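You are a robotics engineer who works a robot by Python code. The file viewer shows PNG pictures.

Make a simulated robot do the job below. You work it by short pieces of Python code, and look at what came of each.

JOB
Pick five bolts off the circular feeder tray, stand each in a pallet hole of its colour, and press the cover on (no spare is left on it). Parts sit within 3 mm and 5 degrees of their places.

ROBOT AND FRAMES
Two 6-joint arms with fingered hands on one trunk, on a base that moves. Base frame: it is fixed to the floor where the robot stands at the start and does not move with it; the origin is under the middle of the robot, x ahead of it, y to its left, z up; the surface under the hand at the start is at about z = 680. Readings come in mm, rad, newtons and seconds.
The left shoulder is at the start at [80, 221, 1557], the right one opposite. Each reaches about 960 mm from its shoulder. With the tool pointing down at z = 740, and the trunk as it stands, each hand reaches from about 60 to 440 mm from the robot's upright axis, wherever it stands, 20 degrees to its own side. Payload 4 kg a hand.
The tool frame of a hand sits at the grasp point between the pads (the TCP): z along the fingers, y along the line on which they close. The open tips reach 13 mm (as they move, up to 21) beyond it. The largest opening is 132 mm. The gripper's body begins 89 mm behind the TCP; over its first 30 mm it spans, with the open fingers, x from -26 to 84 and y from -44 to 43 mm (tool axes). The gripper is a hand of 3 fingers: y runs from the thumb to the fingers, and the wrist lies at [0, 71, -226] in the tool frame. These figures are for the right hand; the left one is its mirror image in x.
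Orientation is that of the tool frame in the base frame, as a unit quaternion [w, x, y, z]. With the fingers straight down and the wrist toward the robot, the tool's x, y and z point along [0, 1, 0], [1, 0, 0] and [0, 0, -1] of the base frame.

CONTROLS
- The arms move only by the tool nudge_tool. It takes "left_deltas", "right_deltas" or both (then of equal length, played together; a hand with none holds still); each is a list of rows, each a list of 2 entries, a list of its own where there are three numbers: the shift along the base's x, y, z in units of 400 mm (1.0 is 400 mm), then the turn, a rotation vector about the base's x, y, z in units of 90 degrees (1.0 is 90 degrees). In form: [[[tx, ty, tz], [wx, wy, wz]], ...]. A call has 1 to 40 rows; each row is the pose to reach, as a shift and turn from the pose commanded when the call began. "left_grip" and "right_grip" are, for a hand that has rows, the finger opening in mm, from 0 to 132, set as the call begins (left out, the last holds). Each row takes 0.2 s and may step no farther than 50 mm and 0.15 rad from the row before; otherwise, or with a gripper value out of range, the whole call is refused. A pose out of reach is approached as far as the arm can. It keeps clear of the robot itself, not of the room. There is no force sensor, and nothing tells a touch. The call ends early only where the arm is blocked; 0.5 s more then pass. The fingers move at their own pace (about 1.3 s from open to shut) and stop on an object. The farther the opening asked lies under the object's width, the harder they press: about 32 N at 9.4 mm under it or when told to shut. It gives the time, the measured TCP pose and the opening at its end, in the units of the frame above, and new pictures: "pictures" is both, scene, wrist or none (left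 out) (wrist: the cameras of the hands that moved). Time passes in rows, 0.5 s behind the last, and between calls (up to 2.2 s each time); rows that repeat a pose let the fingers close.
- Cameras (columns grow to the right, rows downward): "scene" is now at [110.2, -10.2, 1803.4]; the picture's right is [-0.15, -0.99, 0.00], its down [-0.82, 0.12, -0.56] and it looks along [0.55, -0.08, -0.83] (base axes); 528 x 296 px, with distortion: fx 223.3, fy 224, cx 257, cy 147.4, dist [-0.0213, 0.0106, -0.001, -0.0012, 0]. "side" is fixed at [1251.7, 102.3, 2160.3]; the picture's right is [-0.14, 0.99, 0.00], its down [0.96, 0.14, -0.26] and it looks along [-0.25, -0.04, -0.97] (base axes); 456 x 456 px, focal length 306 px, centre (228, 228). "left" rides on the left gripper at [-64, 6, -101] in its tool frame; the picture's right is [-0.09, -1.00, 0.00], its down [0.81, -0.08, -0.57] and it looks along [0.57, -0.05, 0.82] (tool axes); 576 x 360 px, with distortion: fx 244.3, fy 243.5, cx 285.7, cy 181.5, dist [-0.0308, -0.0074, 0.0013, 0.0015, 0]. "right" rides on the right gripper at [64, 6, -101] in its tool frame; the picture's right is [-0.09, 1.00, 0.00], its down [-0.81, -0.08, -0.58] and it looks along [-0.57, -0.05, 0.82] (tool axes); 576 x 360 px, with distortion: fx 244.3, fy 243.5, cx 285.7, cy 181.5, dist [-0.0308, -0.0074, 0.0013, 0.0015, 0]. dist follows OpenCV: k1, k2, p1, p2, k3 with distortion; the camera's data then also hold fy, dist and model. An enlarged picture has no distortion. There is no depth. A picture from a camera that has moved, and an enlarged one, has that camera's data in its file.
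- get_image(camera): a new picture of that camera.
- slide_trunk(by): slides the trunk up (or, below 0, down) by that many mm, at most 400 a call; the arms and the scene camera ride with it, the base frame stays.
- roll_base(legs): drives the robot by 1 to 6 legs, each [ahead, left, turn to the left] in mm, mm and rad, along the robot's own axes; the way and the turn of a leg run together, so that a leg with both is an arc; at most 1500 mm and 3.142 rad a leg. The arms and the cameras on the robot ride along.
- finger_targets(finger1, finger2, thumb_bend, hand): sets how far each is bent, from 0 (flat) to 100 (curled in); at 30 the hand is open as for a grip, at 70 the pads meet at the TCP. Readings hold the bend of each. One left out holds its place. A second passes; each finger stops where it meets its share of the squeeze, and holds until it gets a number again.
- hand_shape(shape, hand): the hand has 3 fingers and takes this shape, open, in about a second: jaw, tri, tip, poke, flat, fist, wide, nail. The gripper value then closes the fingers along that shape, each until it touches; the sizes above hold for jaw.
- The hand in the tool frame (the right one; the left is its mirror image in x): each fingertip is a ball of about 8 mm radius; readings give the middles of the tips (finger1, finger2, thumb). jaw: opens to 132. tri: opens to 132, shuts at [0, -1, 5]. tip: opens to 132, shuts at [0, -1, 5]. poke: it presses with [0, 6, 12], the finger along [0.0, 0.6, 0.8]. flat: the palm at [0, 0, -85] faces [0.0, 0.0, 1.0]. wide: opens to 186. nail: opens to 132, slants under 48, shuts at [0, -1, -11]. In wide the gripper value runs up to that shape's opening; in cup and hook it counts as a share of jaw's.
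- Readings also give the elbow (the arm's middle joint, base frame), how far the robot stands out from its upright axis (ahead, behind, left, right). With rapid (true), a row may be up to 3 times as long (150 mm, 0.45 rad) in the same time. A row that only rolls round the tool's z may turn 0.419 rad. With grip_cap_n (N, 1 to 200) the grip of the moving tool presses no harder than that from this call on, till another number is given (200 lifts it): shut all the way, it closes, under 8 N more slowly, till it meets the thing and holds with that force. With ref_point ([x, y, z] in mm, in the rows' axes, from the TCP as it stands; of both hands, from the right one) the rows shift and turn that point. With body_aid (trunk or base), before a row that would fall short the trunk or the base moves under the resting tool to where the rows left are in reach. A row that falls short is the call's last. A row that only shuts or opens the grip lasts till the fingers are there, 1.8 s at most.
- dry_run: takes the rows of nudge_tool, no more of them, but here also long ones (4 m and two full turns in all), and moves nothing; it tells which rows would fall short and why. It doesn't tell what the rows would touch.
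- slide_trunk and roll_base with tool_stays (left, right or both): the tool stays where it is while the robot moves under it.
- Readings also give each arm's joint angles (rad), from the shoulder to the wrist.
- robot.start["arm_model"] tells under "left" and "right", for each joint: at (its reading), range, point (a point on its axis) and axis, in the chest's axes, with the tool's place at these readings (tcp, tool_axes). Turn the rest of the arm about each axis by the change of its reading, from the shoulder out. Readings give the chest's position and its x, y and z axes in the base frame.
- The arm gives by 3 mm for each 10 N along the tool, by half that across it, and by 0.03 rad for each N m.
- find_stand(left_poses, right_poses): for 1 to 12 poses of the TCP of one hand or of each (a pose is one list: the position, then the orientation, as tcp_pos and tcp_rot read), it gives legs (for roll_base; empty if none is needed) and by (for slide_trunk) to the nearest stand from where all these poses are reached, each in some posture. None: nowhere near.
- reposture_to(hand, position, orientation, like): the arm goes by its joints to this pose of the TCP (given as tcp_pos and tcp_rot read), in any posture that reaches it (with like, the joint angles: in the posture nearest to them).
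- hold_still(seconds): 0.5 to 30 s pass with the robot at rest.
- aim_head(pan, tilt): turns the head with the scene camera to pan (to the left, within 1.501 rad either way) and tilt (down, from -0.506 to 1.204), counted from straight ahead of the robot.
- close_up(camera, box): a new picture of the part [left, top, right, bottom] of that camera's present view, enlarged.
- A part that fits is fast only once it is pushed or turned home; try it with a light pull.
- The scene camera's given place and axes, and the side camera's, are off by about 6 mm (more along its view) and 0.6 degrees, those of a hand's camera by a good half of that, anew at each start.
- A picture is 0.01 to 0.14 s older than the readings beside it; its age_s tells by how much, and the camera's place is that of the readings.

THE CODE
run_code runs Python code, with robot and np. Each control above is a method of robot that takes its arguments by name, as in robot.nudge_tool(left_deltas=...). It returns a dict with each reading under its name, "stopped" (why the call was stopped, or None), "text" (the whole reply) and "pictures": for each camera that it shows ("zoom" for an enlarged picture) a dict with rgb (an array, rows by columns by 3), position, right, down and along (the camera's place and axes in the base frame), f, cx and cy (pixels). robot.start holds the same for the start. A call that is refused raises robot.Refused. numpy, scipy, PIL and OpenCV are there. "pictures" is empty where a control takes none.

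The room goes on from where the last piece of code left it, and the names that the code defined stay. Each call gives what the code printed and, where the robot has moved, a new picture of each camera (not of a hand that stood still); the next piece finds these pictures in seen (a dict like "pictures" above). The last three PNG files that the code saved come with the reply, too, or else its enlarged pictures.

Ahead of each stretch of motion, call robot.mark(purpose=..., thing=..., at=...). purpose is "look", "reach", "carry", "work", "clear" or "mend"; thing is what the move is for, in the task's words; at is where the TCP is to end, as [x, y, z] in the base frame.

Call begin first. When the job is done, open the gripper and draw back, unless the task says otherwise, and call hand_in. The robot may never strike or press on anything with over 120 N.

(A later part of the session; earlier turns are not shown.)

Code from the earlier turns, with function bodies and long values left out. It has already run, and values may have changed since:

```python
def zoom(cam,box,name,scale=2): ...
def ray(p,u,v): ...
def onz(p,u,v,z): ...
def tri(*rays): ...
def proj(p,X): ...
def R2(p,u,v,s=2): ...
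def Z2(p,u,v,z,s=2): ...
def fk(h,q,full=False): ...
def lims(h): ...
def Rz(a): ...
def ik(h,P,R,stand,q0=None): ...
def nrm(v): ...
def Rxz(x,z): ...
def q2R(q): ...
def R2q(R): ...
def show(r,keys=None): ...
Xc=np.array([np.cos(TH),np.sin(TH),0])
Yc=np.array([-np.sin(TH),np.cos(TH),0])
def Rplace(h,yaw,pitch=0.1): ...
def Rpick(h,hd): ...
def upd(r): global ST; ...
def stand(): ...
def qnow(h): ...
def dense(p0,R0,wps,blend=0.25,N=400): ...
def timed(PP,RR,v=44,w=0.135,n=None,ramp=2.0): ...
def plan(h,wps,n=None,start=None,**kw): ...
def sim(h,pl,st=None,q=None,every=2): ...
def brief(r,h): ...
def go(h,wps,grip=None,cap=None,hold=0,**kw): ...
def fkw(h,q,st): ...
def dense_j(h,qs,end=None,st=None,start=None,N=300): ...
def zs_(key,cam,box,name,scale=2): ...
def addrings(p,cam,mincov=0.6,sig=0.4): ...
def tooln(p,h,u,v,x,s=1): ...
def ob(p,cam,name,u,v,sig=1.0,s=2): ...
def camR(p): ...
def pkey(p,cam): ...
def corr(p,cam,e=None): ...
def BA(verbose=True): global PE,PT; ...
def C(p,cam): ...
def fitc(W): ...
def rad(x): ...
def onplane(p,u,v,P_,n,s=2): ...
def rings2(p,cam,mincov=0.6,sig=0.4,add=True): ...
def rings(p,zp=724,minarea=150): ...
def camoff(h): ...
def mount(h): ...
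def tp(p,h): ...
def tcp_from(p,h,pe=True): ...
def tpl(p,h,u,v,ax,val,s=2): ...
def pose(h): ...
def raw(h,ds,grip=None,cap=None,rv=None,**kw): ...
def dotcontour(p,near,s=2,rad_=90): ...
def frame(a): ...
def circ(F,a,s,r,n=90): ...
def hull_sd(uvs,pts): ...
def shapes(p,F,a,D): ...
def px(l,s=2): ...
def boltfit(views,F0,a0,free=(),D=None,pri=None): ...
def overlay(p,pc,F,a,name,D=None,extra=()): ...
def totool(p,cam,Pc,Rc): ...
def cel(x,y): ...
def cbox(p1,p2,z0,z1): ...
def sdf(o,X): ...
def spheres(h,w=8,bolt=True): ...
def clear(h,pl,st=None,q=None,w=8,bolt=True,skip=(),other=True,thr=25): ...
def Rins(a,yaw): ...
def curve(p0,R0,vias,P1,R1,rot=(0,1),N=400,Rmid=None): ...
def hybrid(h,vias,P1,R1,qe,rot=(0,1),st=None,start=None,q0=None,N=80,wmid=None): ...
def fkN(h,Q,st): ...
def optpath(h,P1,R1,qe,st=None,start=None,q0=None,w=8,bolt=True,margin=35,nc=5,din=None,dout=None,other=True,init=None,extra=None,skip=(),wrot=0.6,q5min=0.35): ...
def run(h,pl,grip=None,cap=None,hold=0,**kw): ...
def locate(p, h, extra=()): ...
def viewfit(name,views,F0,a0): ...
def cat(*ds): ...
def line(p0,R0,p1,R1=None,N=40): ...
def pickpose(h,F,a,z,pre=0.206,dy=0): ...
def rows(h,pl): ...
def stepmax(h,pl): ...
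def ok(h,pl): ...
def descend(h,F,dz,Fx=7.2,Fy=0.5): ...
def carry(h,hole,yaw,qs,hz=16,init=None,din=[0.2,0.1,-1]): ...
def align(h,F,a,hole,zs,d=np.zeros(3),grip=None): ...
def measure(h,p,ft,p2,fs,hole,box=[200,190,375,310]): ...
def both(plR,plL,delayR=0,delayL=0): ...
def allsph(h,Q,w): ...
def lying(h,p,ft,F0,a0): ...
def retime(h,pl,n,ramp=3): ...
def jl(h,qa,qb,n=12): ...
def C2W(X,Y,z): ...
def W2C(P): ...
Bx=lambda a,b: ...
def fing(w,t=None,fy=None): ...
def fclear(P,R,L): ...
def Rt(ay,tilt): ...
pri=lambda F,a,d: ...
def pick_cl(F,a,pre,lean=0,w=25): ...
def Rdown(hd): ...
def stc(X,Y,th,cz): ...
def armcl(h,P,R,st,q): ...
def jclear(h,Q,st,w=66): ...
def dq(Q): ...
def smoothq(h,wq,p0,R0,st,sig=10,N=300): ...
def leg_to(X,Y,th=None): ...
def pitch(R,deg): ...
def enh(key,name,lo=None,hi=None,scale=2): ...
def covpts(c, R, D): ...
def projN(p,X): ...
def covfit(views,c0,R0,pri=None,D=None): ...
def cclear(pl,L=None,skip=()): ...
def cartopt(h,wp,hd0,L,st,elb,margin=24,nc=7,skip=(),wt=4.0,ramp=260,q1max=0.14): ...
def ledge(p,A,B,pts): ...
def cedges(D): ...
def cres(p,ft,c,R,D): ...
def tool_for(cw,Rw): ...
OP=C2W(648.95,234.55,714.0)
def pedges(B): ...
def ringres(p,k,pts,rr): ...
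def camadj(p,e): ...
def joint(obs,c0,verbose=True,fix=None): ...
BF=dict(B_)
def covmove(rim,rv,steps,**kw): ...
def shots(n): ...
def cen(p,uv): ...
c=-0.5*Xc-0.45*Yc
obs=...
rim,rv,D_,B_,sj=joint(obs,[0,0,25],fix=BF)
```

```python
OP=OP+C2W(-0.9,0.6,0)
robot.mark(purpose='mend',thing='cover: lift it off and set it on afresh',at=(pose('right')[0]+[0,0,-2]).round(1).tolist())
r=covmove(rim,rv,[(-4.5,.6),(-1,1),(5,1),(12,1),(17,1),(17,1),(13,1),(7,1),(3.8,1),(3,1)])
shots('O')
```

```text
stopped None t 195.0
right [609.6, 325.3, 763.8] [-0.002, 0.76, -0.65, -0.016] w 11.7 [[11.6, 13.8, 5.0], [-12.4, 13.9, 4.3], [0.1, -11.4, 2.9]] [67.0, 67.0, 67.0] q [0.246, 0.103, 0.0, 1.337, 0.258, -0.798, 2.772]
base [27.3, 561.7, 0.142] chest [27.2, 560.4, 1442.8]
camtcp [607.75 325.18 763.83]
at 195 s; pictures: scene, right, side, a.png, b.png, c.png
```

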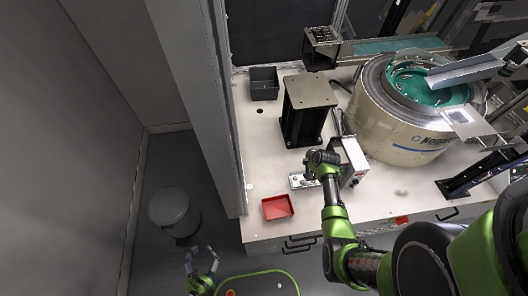

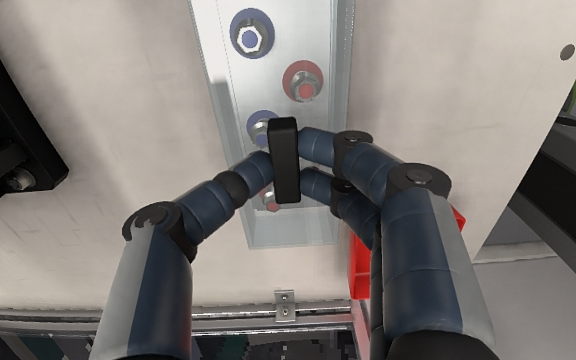

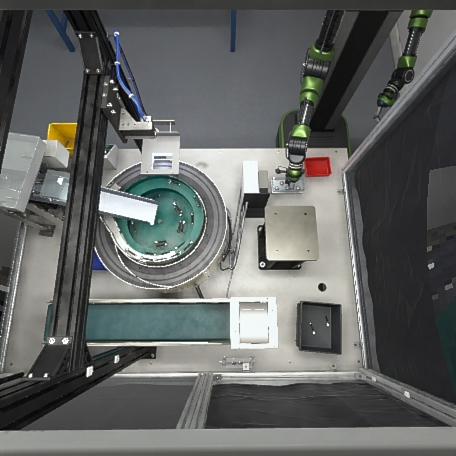

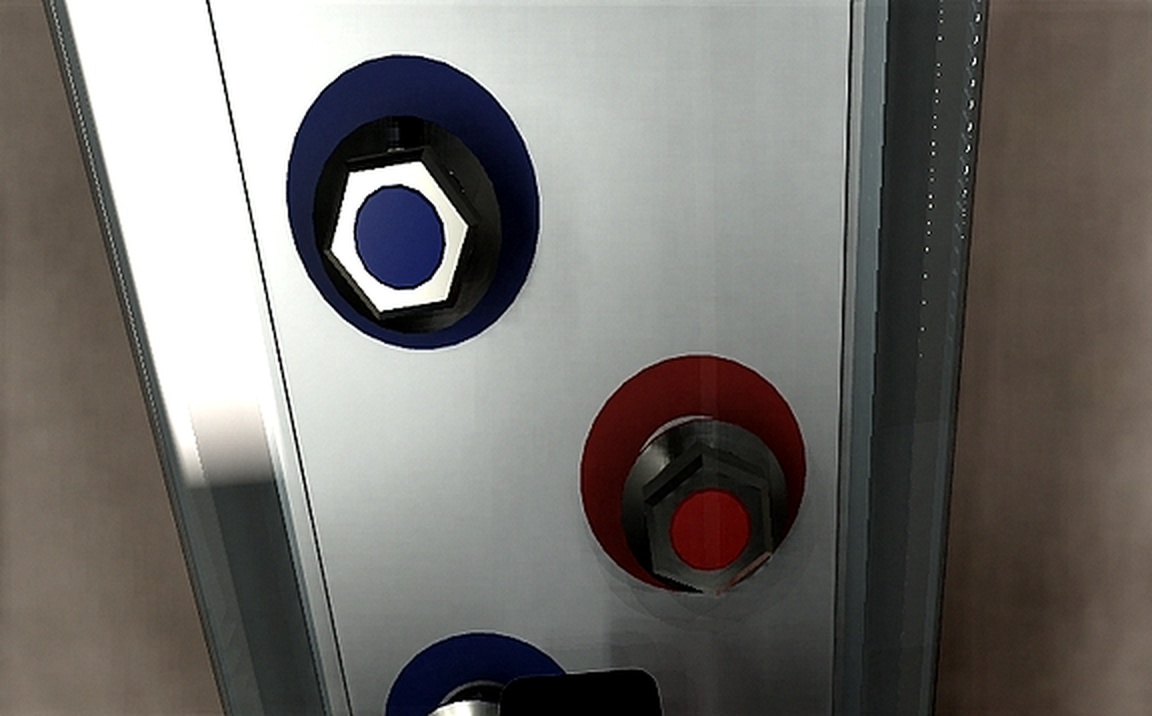

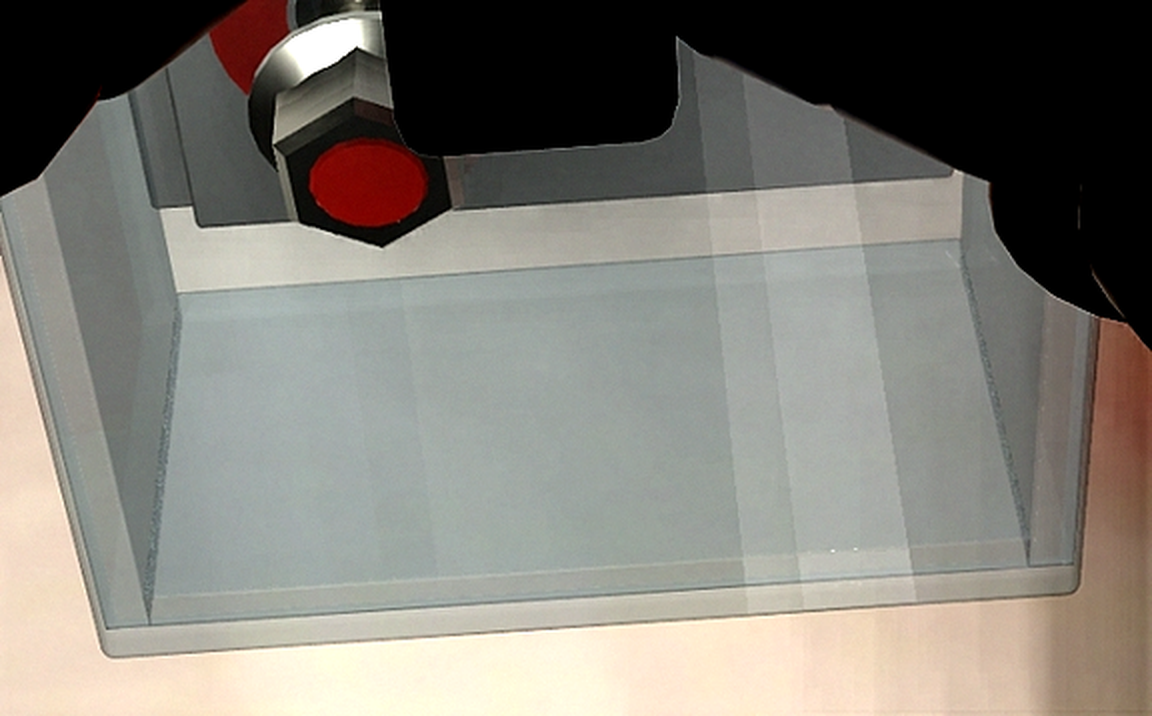

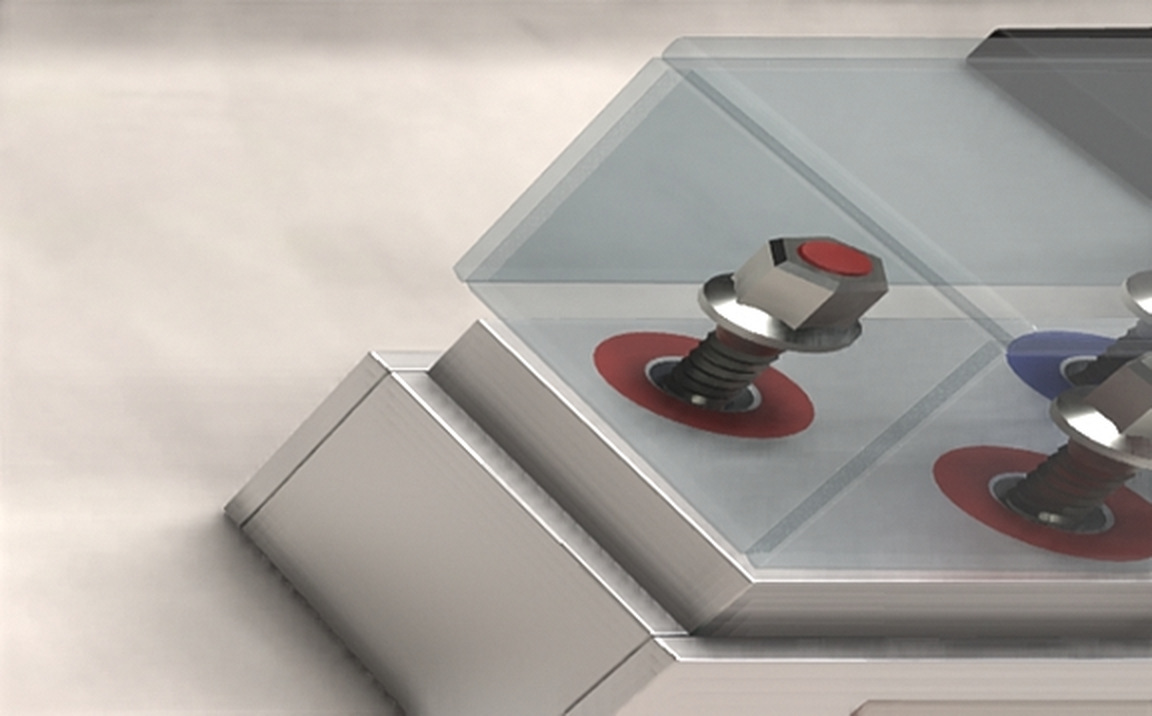

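```python
zs_('Od','side',[269,166,307,204],'a.png');enh('Od','a.png',90,230)
```

```text
at 195 s; pictures: a.png
```

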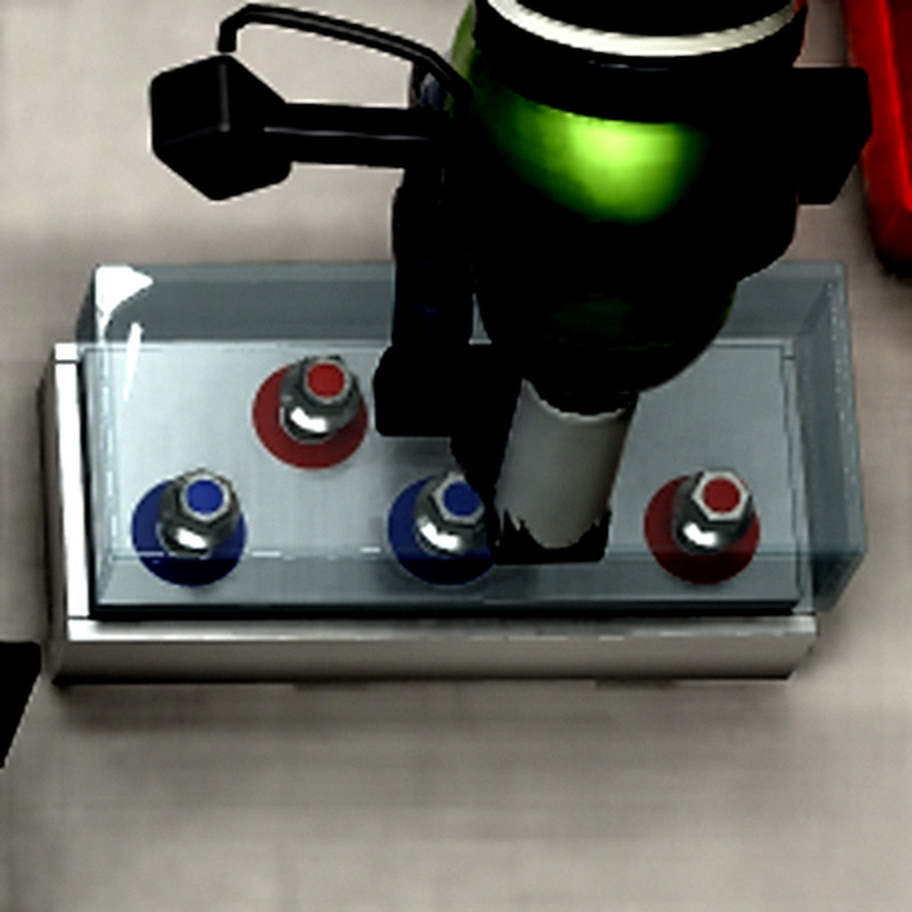

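```python
obs=dict(
Oa=dict(top_xp=[(46,2),(134,360),(226,713)],top_xm=[(991,2),(966,300),(935,713)],b_xp=[(207,2),(349,713)],ib_xp=[(282,490),(327,713)],b_xm=[(851,2),(833,690)],ib_xm=[(868,2),(846,713)],l_xm=[(889,2),(868,690)],l_xp=[(272,490),(318,713)],
  H1=[(287,190),(308,103),(352,66),(407,55),(472,76),(520,135),(540,212),(522,290),(422,350),(340,318)],H2=[(580,474),(597,410),(638,368),(700,355),(762,379),(797,426),(806,468),(795,520),(606,552)],H3=[(386,705),(410,662),(480,632),(555,658)]),
Ob=dict(b_yp=[(205,227),(600,201),(940,179)],b_xp=[(166,70),(196,220)],ib_yp=[(182,294),(600,264),(955,239)],ib_xp=[(160,212),(176,290)],ib_xm=[(963,180),(960,235)],top_yp=[(116,658),(600,625),(1062,595)],top_xp=[(101,647)],top_xm=[(1099,330),(1078,582)],l_xp=[(127,95),(152,203)],l_yp=[(172,208)]),
Oc=dict(b_xm=[(762,582),(1140,582)],b_yp=[(483,323),(749,578)],l_xm=[(682,660),(1140,660)],l_yp=[(376,354),(672,655)],top_xp=[(682,38),(960,38)],body=[(460,263),(555,162),(648,64)],bot_yp=[(460,278),(740,556)],cH5=[(704,384)],ib_xp=[(490,281),(680,282)]),
Od=dict(top_xm=[(102,264),(385,263),(835,262)],top_yp=[(847,275),(866,545)],top_xp=[(125,560),(380,559),(850,556)],body=[(86,297),(848,580),(77,332)],cH1=[(189,531)],cH2=[(309,414)],cH5=[(701,528)],l_xp=[(72,639),(810,632)],l_ym=[(55,352),(68,632)],b_xp=[(100,603),(790,599)]))
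rim,rv,D_,B_,sj=joint(obs,[0,0,35],fix=BF)
```

```text
('Oa', 'ib_xp') [1.9 2.1]
('Oa', 'ib_xm') [-0.2 -1.7]
('Oa', 'l_xm') [ 1.  -2.4]
('Oa', 'l_xp') [1.6 2.6]
('Oa', 'H3') [-0.2 -0.5  0.3  1.3]
('Od', 'l_xp') [-0.2 -1.1]
rim centre [0.37 1.5  3.73] rot deg [ 0.39 -0.51 -0.3 ] sd [0.1  0.14 0.19] [0.14 0.13 0.05]
{'W': 64.87, 'L': 154.96, 'H': 31.65, 't': 2.66, 'tt': 2.35} {'w': 57.57, 'l': 147.69, 'lw': 67.73, 'll': 157.64, 'hz': 7.95, 'rr': 12.21} rms 0.67
{'left': array([ 1.54,  0.54, -0.04,  0.41,  0.34,  0.09]), 'right': array([ 1.97,  1.07,  1.39, -0.06, -0.1 , -0.3 ]), 'side': array([ 0.59, -0.16,  0.89,  0.17, -2.52, -0.09])}
at 195 s; pictures: none, as the robot has not moved
```

```python
r=covmove(rim,rv,[(3.4,.5),(2.6,.9),(2.0,1)])
shots('Q')
```

```text
stopped None t 195.7
right [609.1, 325.5, 762.2] [0.002, 0.76, -0.65, -0.013] w 11.7 [[11.6, 13.8, 5.0], [-12.4, 13.9, 4.3], [0.1, -11.4, 2.9]] [67.0, 67.0, 67.0] q [0.244, 0.106, 0.0, 1.328, 0.248, -0.792, 2.773]
base [27.2, 561.7, 0.142] chest [27.3, 560.4, 1442.8]
camtcp [610.03 323.56 762.78]
at 196 s; pictures: scene, side, a.png, b.png, c.png
```

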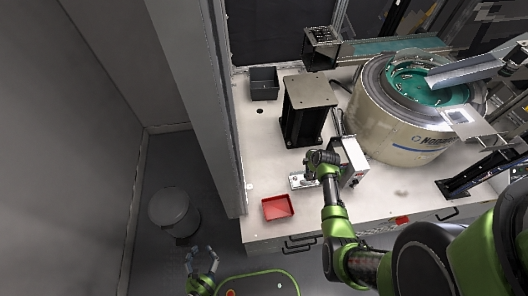

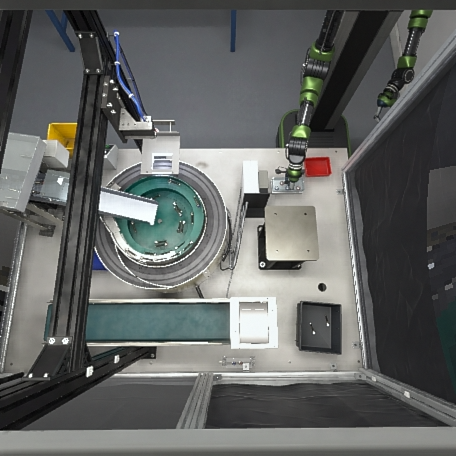

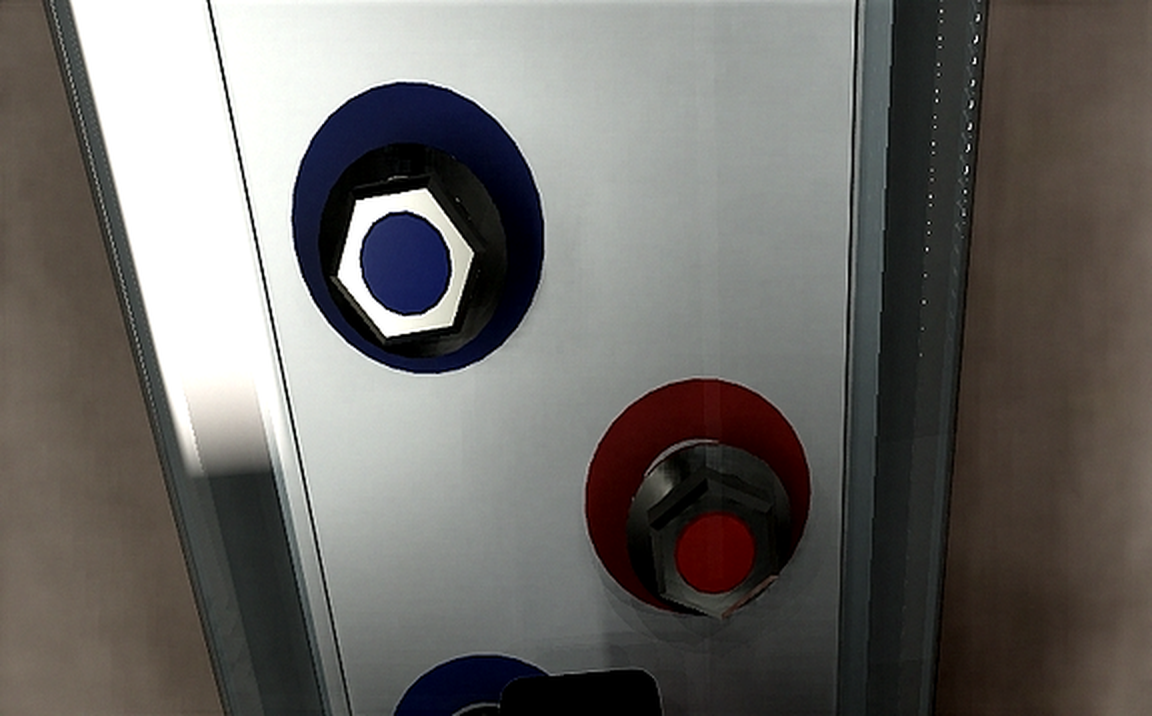

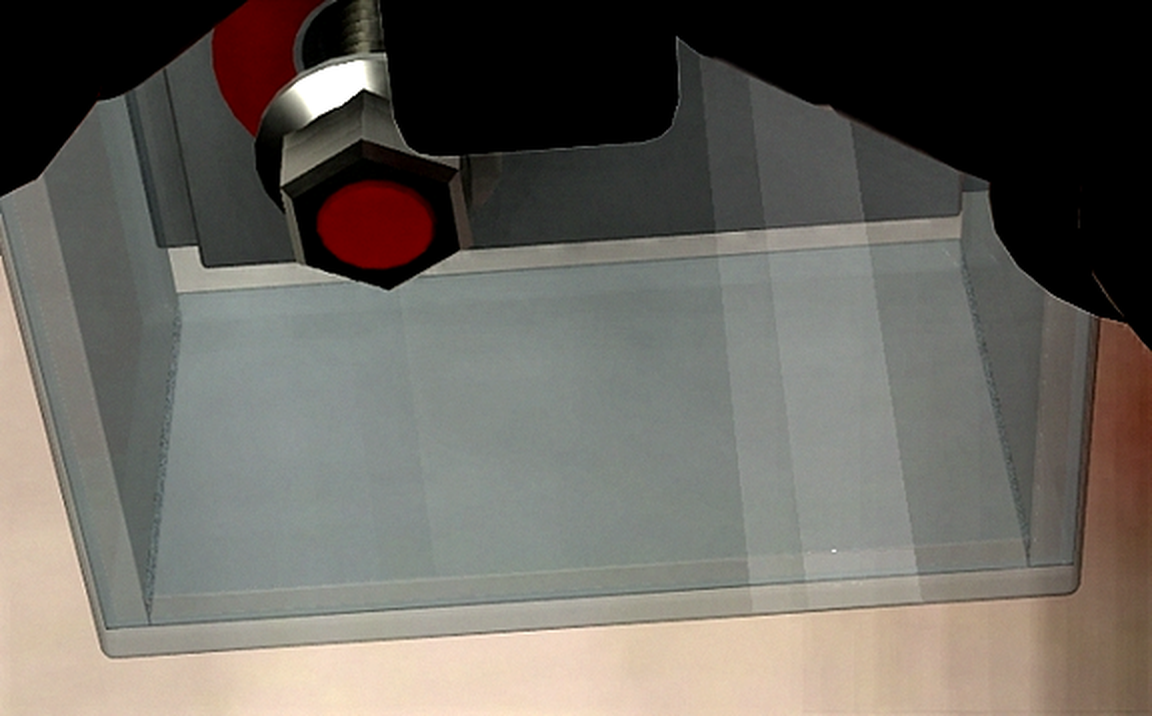

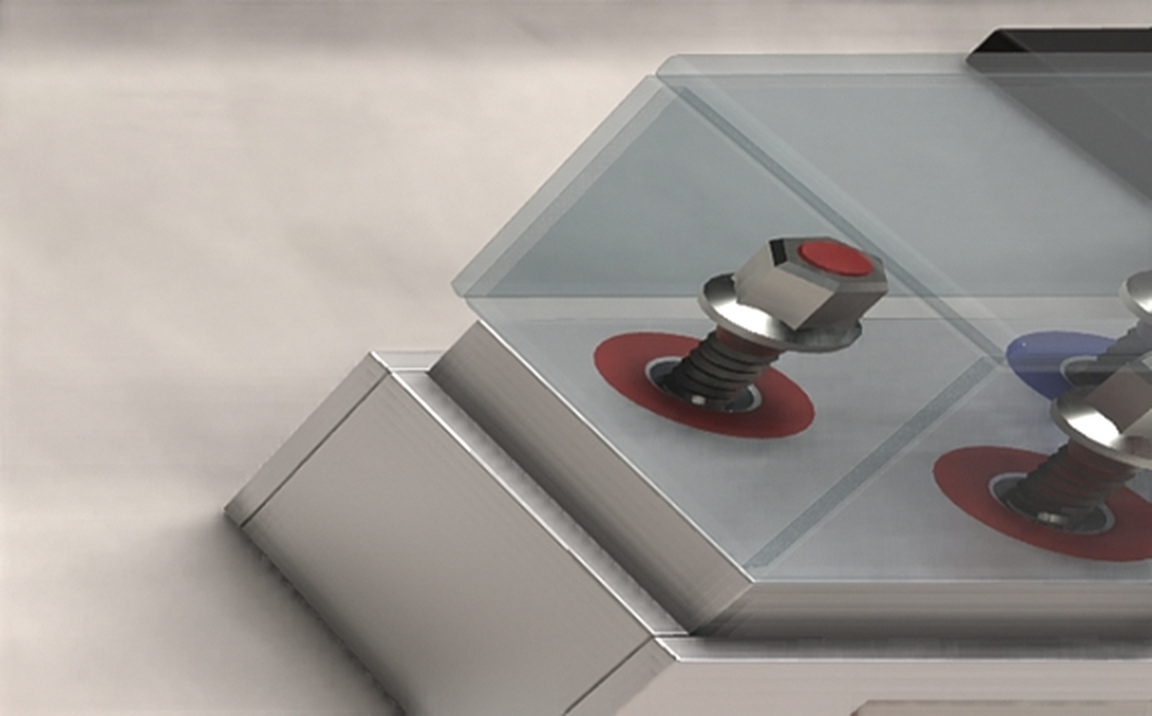

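```python
zs_('Qd','side',[269,166,307,204],'a.png');enh('Qd','a.png',90,230)
```

```text
at 196 s; pictures: a.png
```

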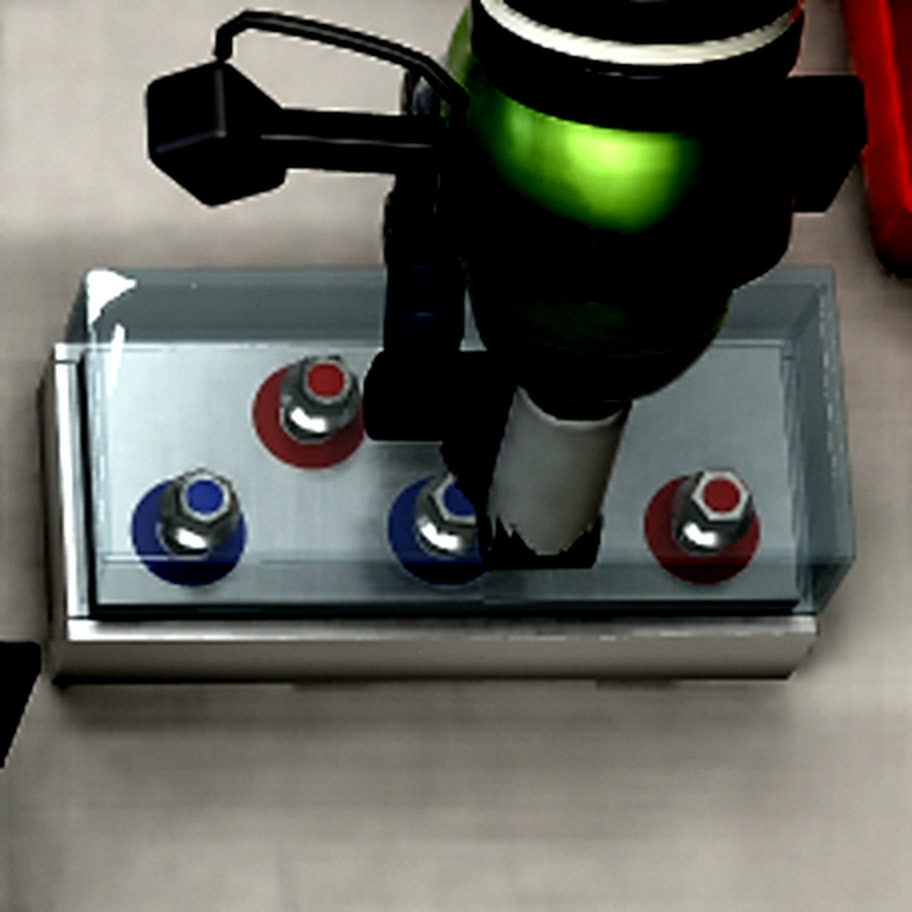

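```python
obs=dict(
Qa=dict(top_xp=[(46,2),(134,360),(226,713)],top_xm=[(991,2),(966,300),(935,713)],b_xp=[(208,2),(352,713)],ib_xp=[(282,490),(327,713)],b_xm=[(858,2),(840,690)],ib_xm=[(868,2),(846,713)],l_xm=[(893,2),(871,690)],l_xp=[(272,490),(321,713)],
  H1=[(292,218),(312,130),(356,94),(411,82),(476,103),(524,162),(544,238),(526,315),(427,374),(345,343)],H2=[(585,497),(602,433),(643,391),(705,378),(767,402),(802,449),(811,491),(800,543),(611,575)],H3=[(394,712),(420,678),(485,655),(545,671)]),
Qb=dict(b_yp=[(210,267),(600,239),(945,215)],b_xp=[(164,70),(201,260)],b_xm=[(961,190)],ib_yp=[(182,294),(600,264),(955,239)],ib_xp=[(168,250),(176,290)],ib_xm=[(962,215),(960,235)],top_yp=[(116,658),(600,625),(1062,595)],top_xp=[(101,647)],top_xm=[(1099,330),(1078,582)],l_xp=[(125,95),(157,242)],l_yp=[(178,247)]),
Qc=dict(b_xm=[(762,582),(1140,582)],b_yp=[(483,323),(749,578)],l_xm=[(682,660),(1140,660)],l_yp=[(376,354),(672,655)],top_xp=[(677,55),(960,53)],body=[(458,280),(550,181),(643,81)],bot_yp=[(457,295)],cH5=[(704,384)],ib_xp=[(490,296),(680,296)]),
Qd=dict(top_xm=[(95,269),(380,268),(825,267)],top_yp=[(837,280),(856,550)],top_xp=[(125,565),(380,564),(840,561)],body=[(77,300),(836,588),(67,336)],cH1=[(189,531)],cH2=[(309,414)],cH5=[(701,528)],l_xp=[(72,639),(810,632)],l_ym=[(55,352),(68,632)],b_xp=[(100,603),(790,599)]))
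rim,rv,D_,B_,sj=joint(obs,[0,0,34],fix=BF)
```

```text
('Qa', 'b_xp') [-0.7 -1.2]
('Qa', 'ib_xp') [1.9 2.1]
('Qa', 'ib_xm') [-0.1 -1.6]
('Qa', 'l_xm') [ 1.4 -1.7]
('Qa', 'l_xp') [1.5 0.8]
('Qa', 'H2') [-0.2  0.8  1.2 -0.  -0.6 -0.4  0.1  0.3 -0.3]
('Qb', 'ib_xm') [0.4 1. ]
('Qc', 'bot_yp') [-1.2]
rim centre [ 0.74 -0.47  2.01] rot deg [ 0.04 -0.14 -0.28] sd [0.12 0.14 0.2 ] [0.14 0.18 0.04]
{'W': 64.84, 'L': 154.9, 'H': 31.69, 't': 2.64, 'tt': 2.35} {'w': 57.64, 'l': 147.6, 'lw': 67.62, 'll': 157.68, 'hz': 7.96, 'rr': 12.2} rms 0.62
{'left': array([1.16, 0.88, 0.19, 0.44, 0.27, 0.06]), 'right': array([ 0.34,  1.18,  0.75,  0.06,  0.41, -0.16]), 'side': array([ 0.17, -0.08, -0.14,  0.17, -2.08, -0.2 ])}
at 196 s; pictures: none, as the robot has not moved
```

```python
r=covmove(rim,rv,[(1.8,.7),(1.3,1),(0.3,1),(-2,1),(-4.5,1),(-5.5,1)])
shots('R')
```

```text
stopped None t 197.2
right [610.0, 326.7, 756.4] [0.005, 0.763, -0.647, -0.017] w 11.8 [[11.6, 13.8, 5.0], [-12.4, 13.9, 4.3], [0.3, -11.7, 3.2]] [67.0, 67.0, 67.0] q [0.243, 0.117, 0.0, 1.297, 0.257, -0.782, 2.759]
base [27.2, 561.7, 0.142] chest [27.3, 560.4, 1442.8]
camtcp [608.37 324.9  754.52]
at 197 s; pictures: scene, right, side, a.png, b.png, c.png
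```

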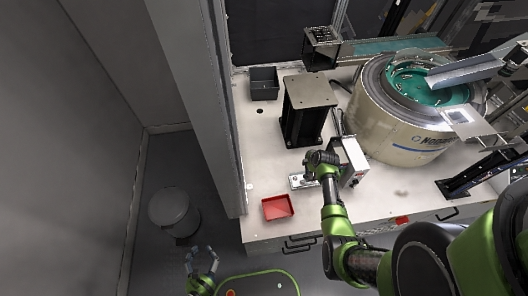

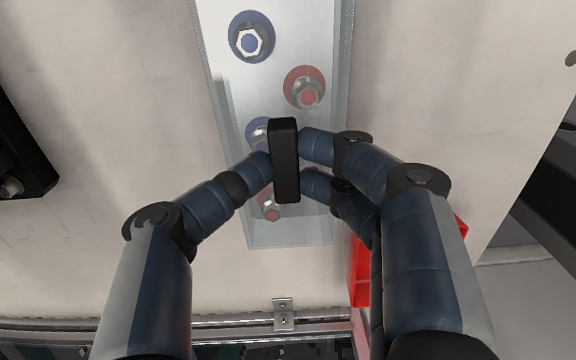

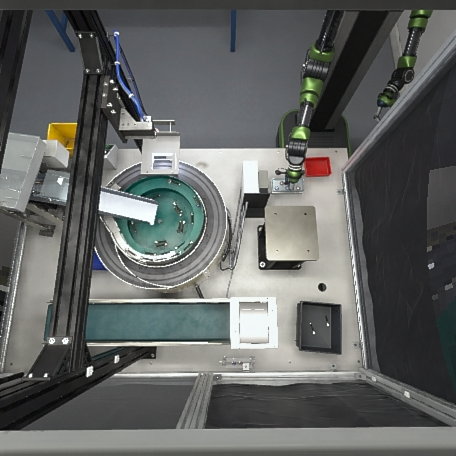

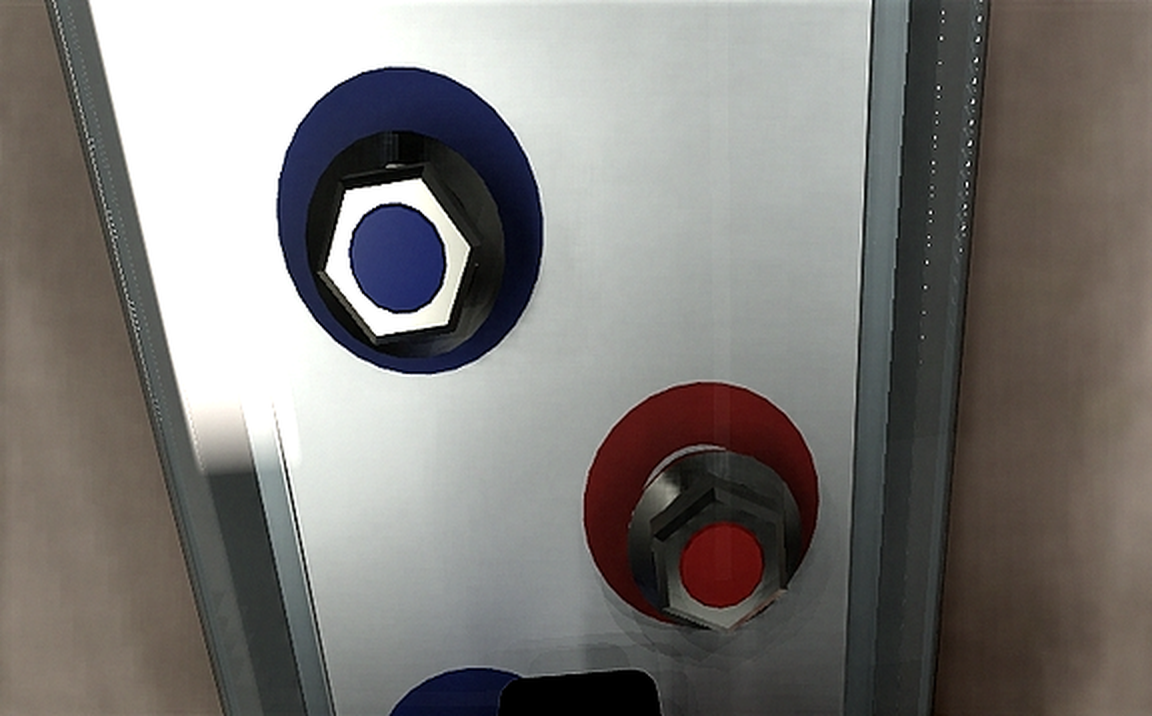

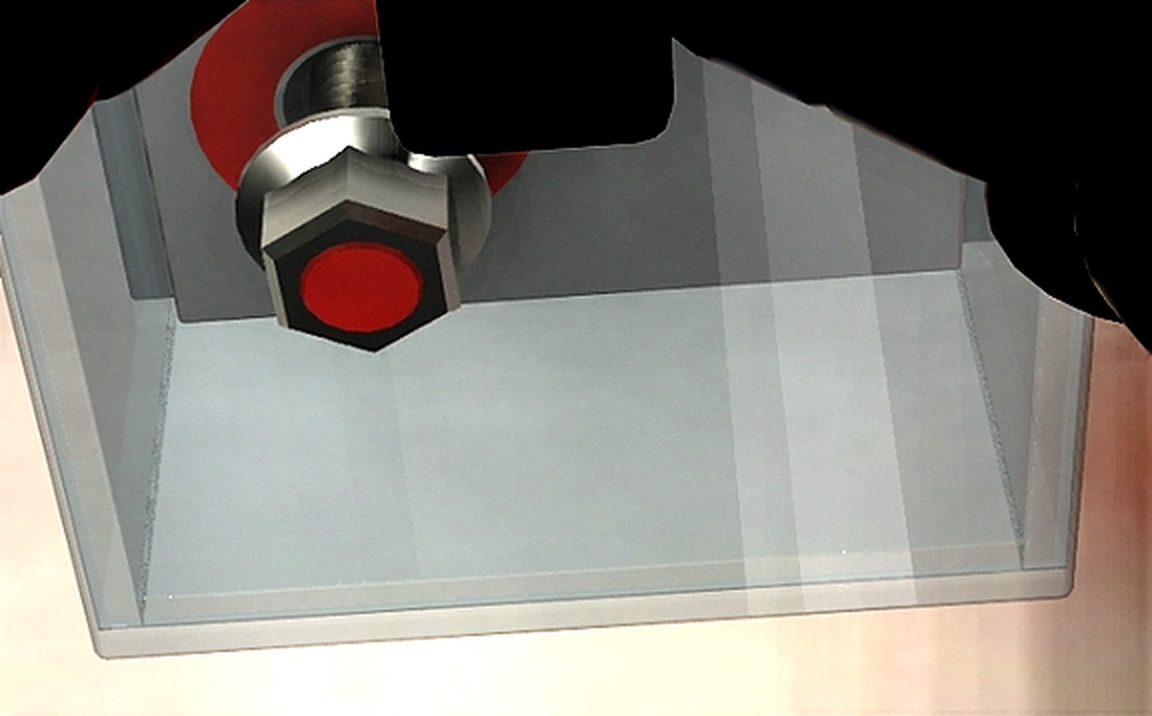

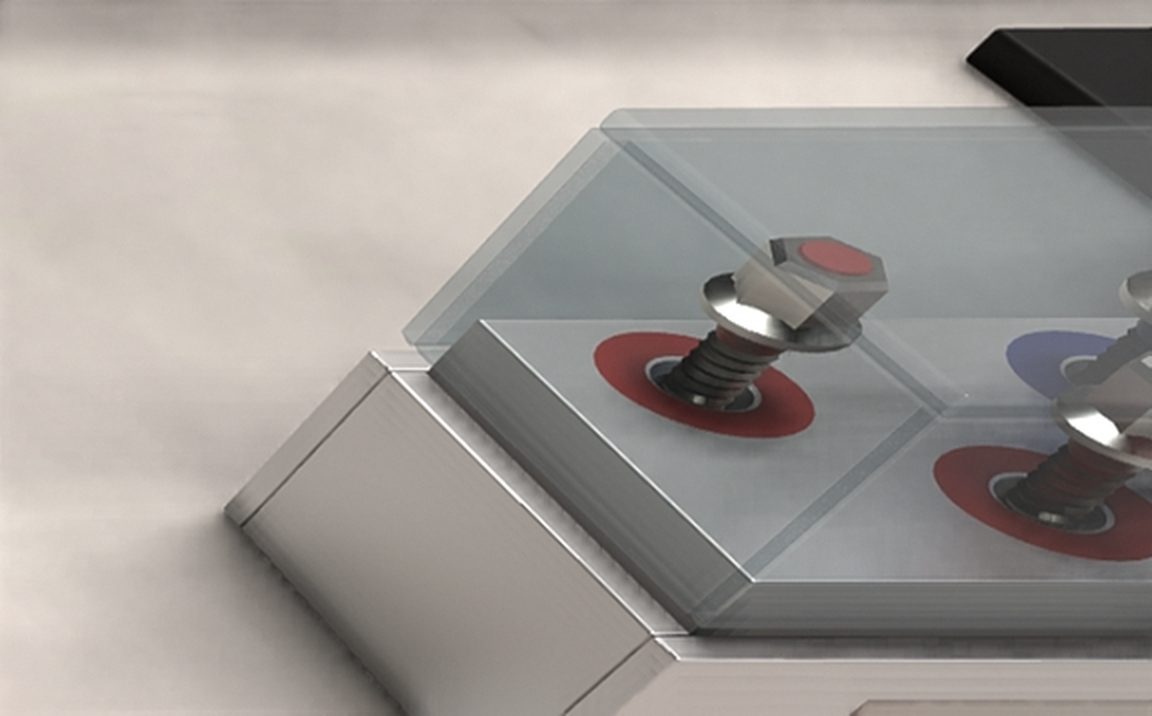

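```python
robot.mark(purpose='work',thing='cover: press it home',at=(pose('right')[0]-[0,0,3.5]).round(1).tolist())
c=-0.5*Xc
r=raw('right',[c*f_+[0,0,-z] for z,f_ in((1.5,.8),(4,1),(7,1),(10.5,1),(13.5,1),(15.5,1),(15.5,1),(15.5,1))])
print('tcp z',pose('right')[0][2])
shots('S')
```

```text
stopped None t 198.8
right [610.3, 325.7, 752.2] [0.003, 0.763, -0.646, -0.014] w 13.9 [[11.3, 15.0, 3.8], [-12.4, 13.9, 4.3], [-0.4, -11.5, 2.2]] [67.0, 67.0, 67.0] q [0.244, 0.127, 0.0, 1.265, 0.264, -0.757, 2.749]
base [27.2, 561.7, 0.142] chest [22.4, 562.2, 1443.5]
camtcp [609.48 325.82 752.31]
tcp z 752.3099546872601
at 199 s; pictures: scene, right, side, a.png, b.png, c.png
```

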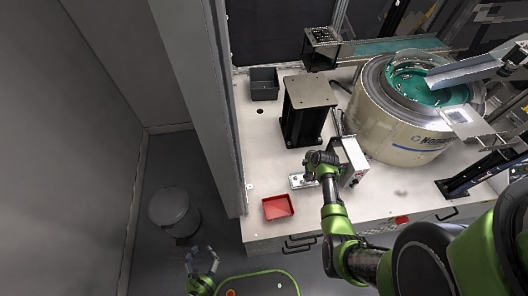

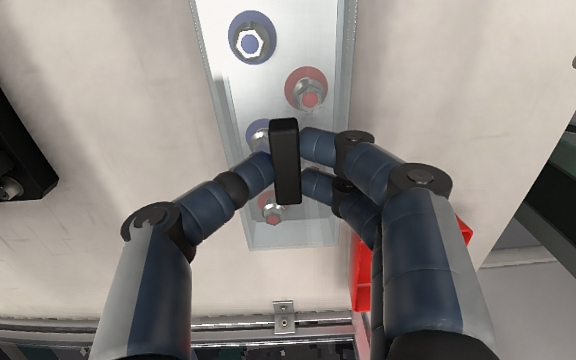

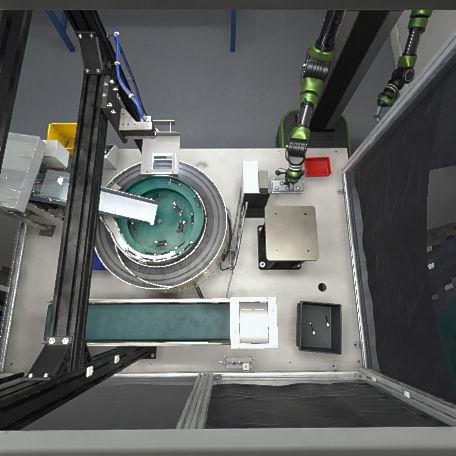

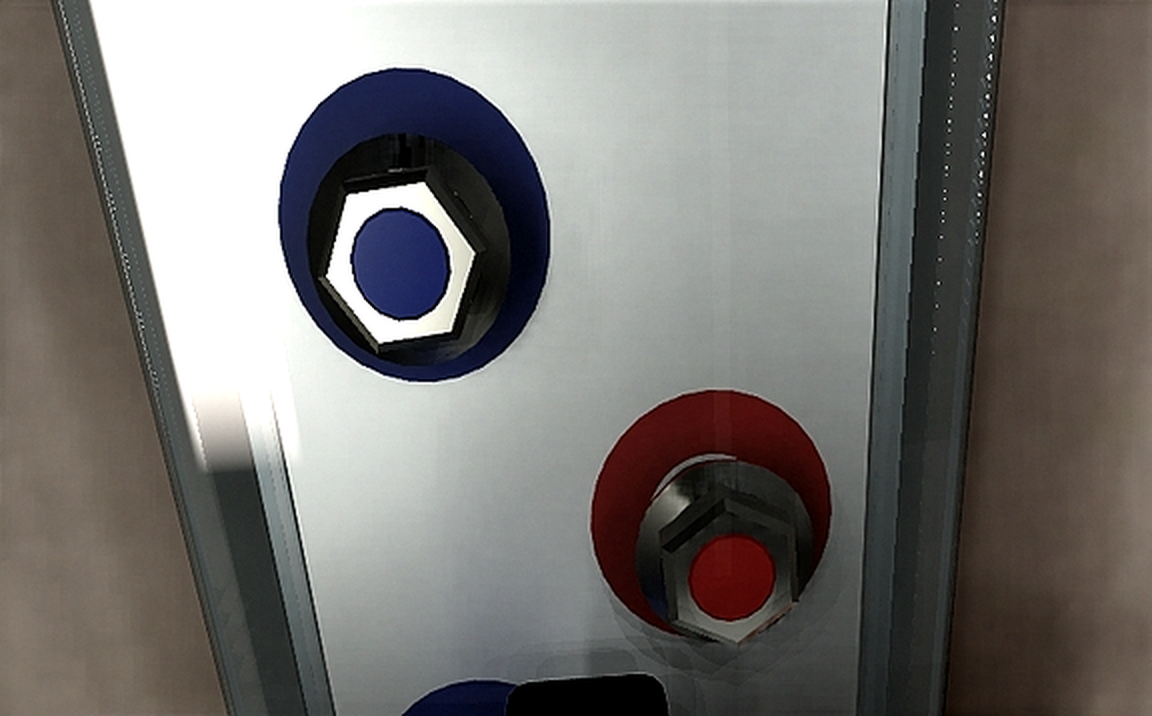

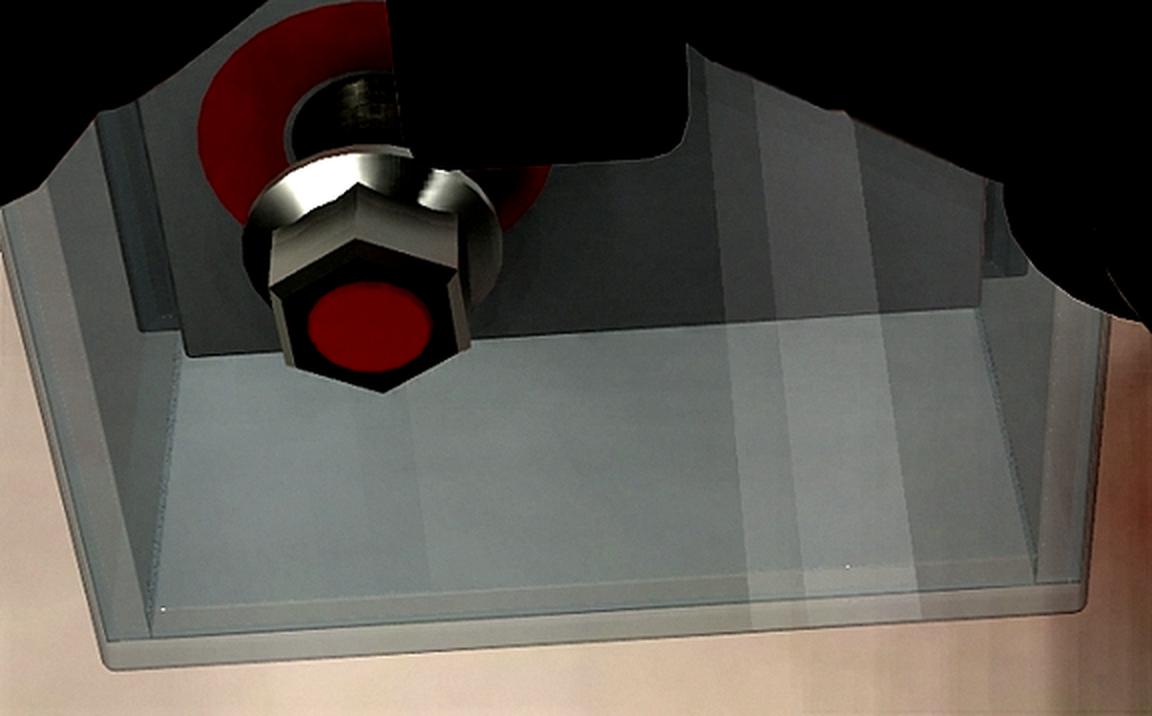

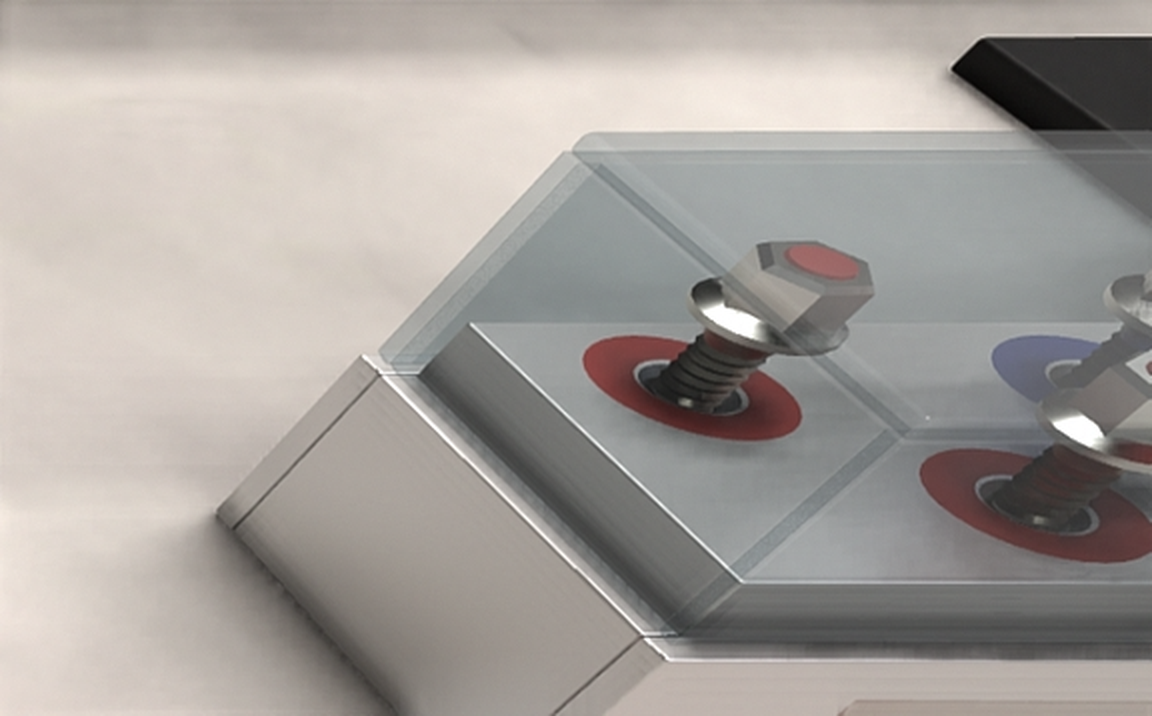

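```python
robot.mark(purpose='work',thing='cover: ease off and try it lightly',at=(pose('right')[0]+[0,0,2]).round(1).tolist())
c=1.2*Xc
r=raw('right',[c*f_+[0,0,z] for z,f_ in((4,.3),(8,.6),(11,.85),(13.2,1),(14.4,1),(14.8,1))])
print('tcp z',pose('right')[0][2])
shots('T')
```

```text
stopped None t 200.3
right [610.0, 325.6, 753.6] [0.005, 0.763, -0.646, -0.018] w 13.3 [[11.3, 15.0, 3.8], [-12.4, 13.9, 4.3], [-0.4, -11.5, 2.2]] [66.0, 66.0, 67.0] q [0.244, 0.122, 0.0, 1.283, 0.258, -0.777, 2.756]
base [27.3, 561.7, 0.142] chest [24.7, 560.5, 1441.5]
camtcp [608.72 324.19 751.97]
tcp z 751.9700580878559
at 200 s; pictures: scene, side, a.png, b.png, c.png
```

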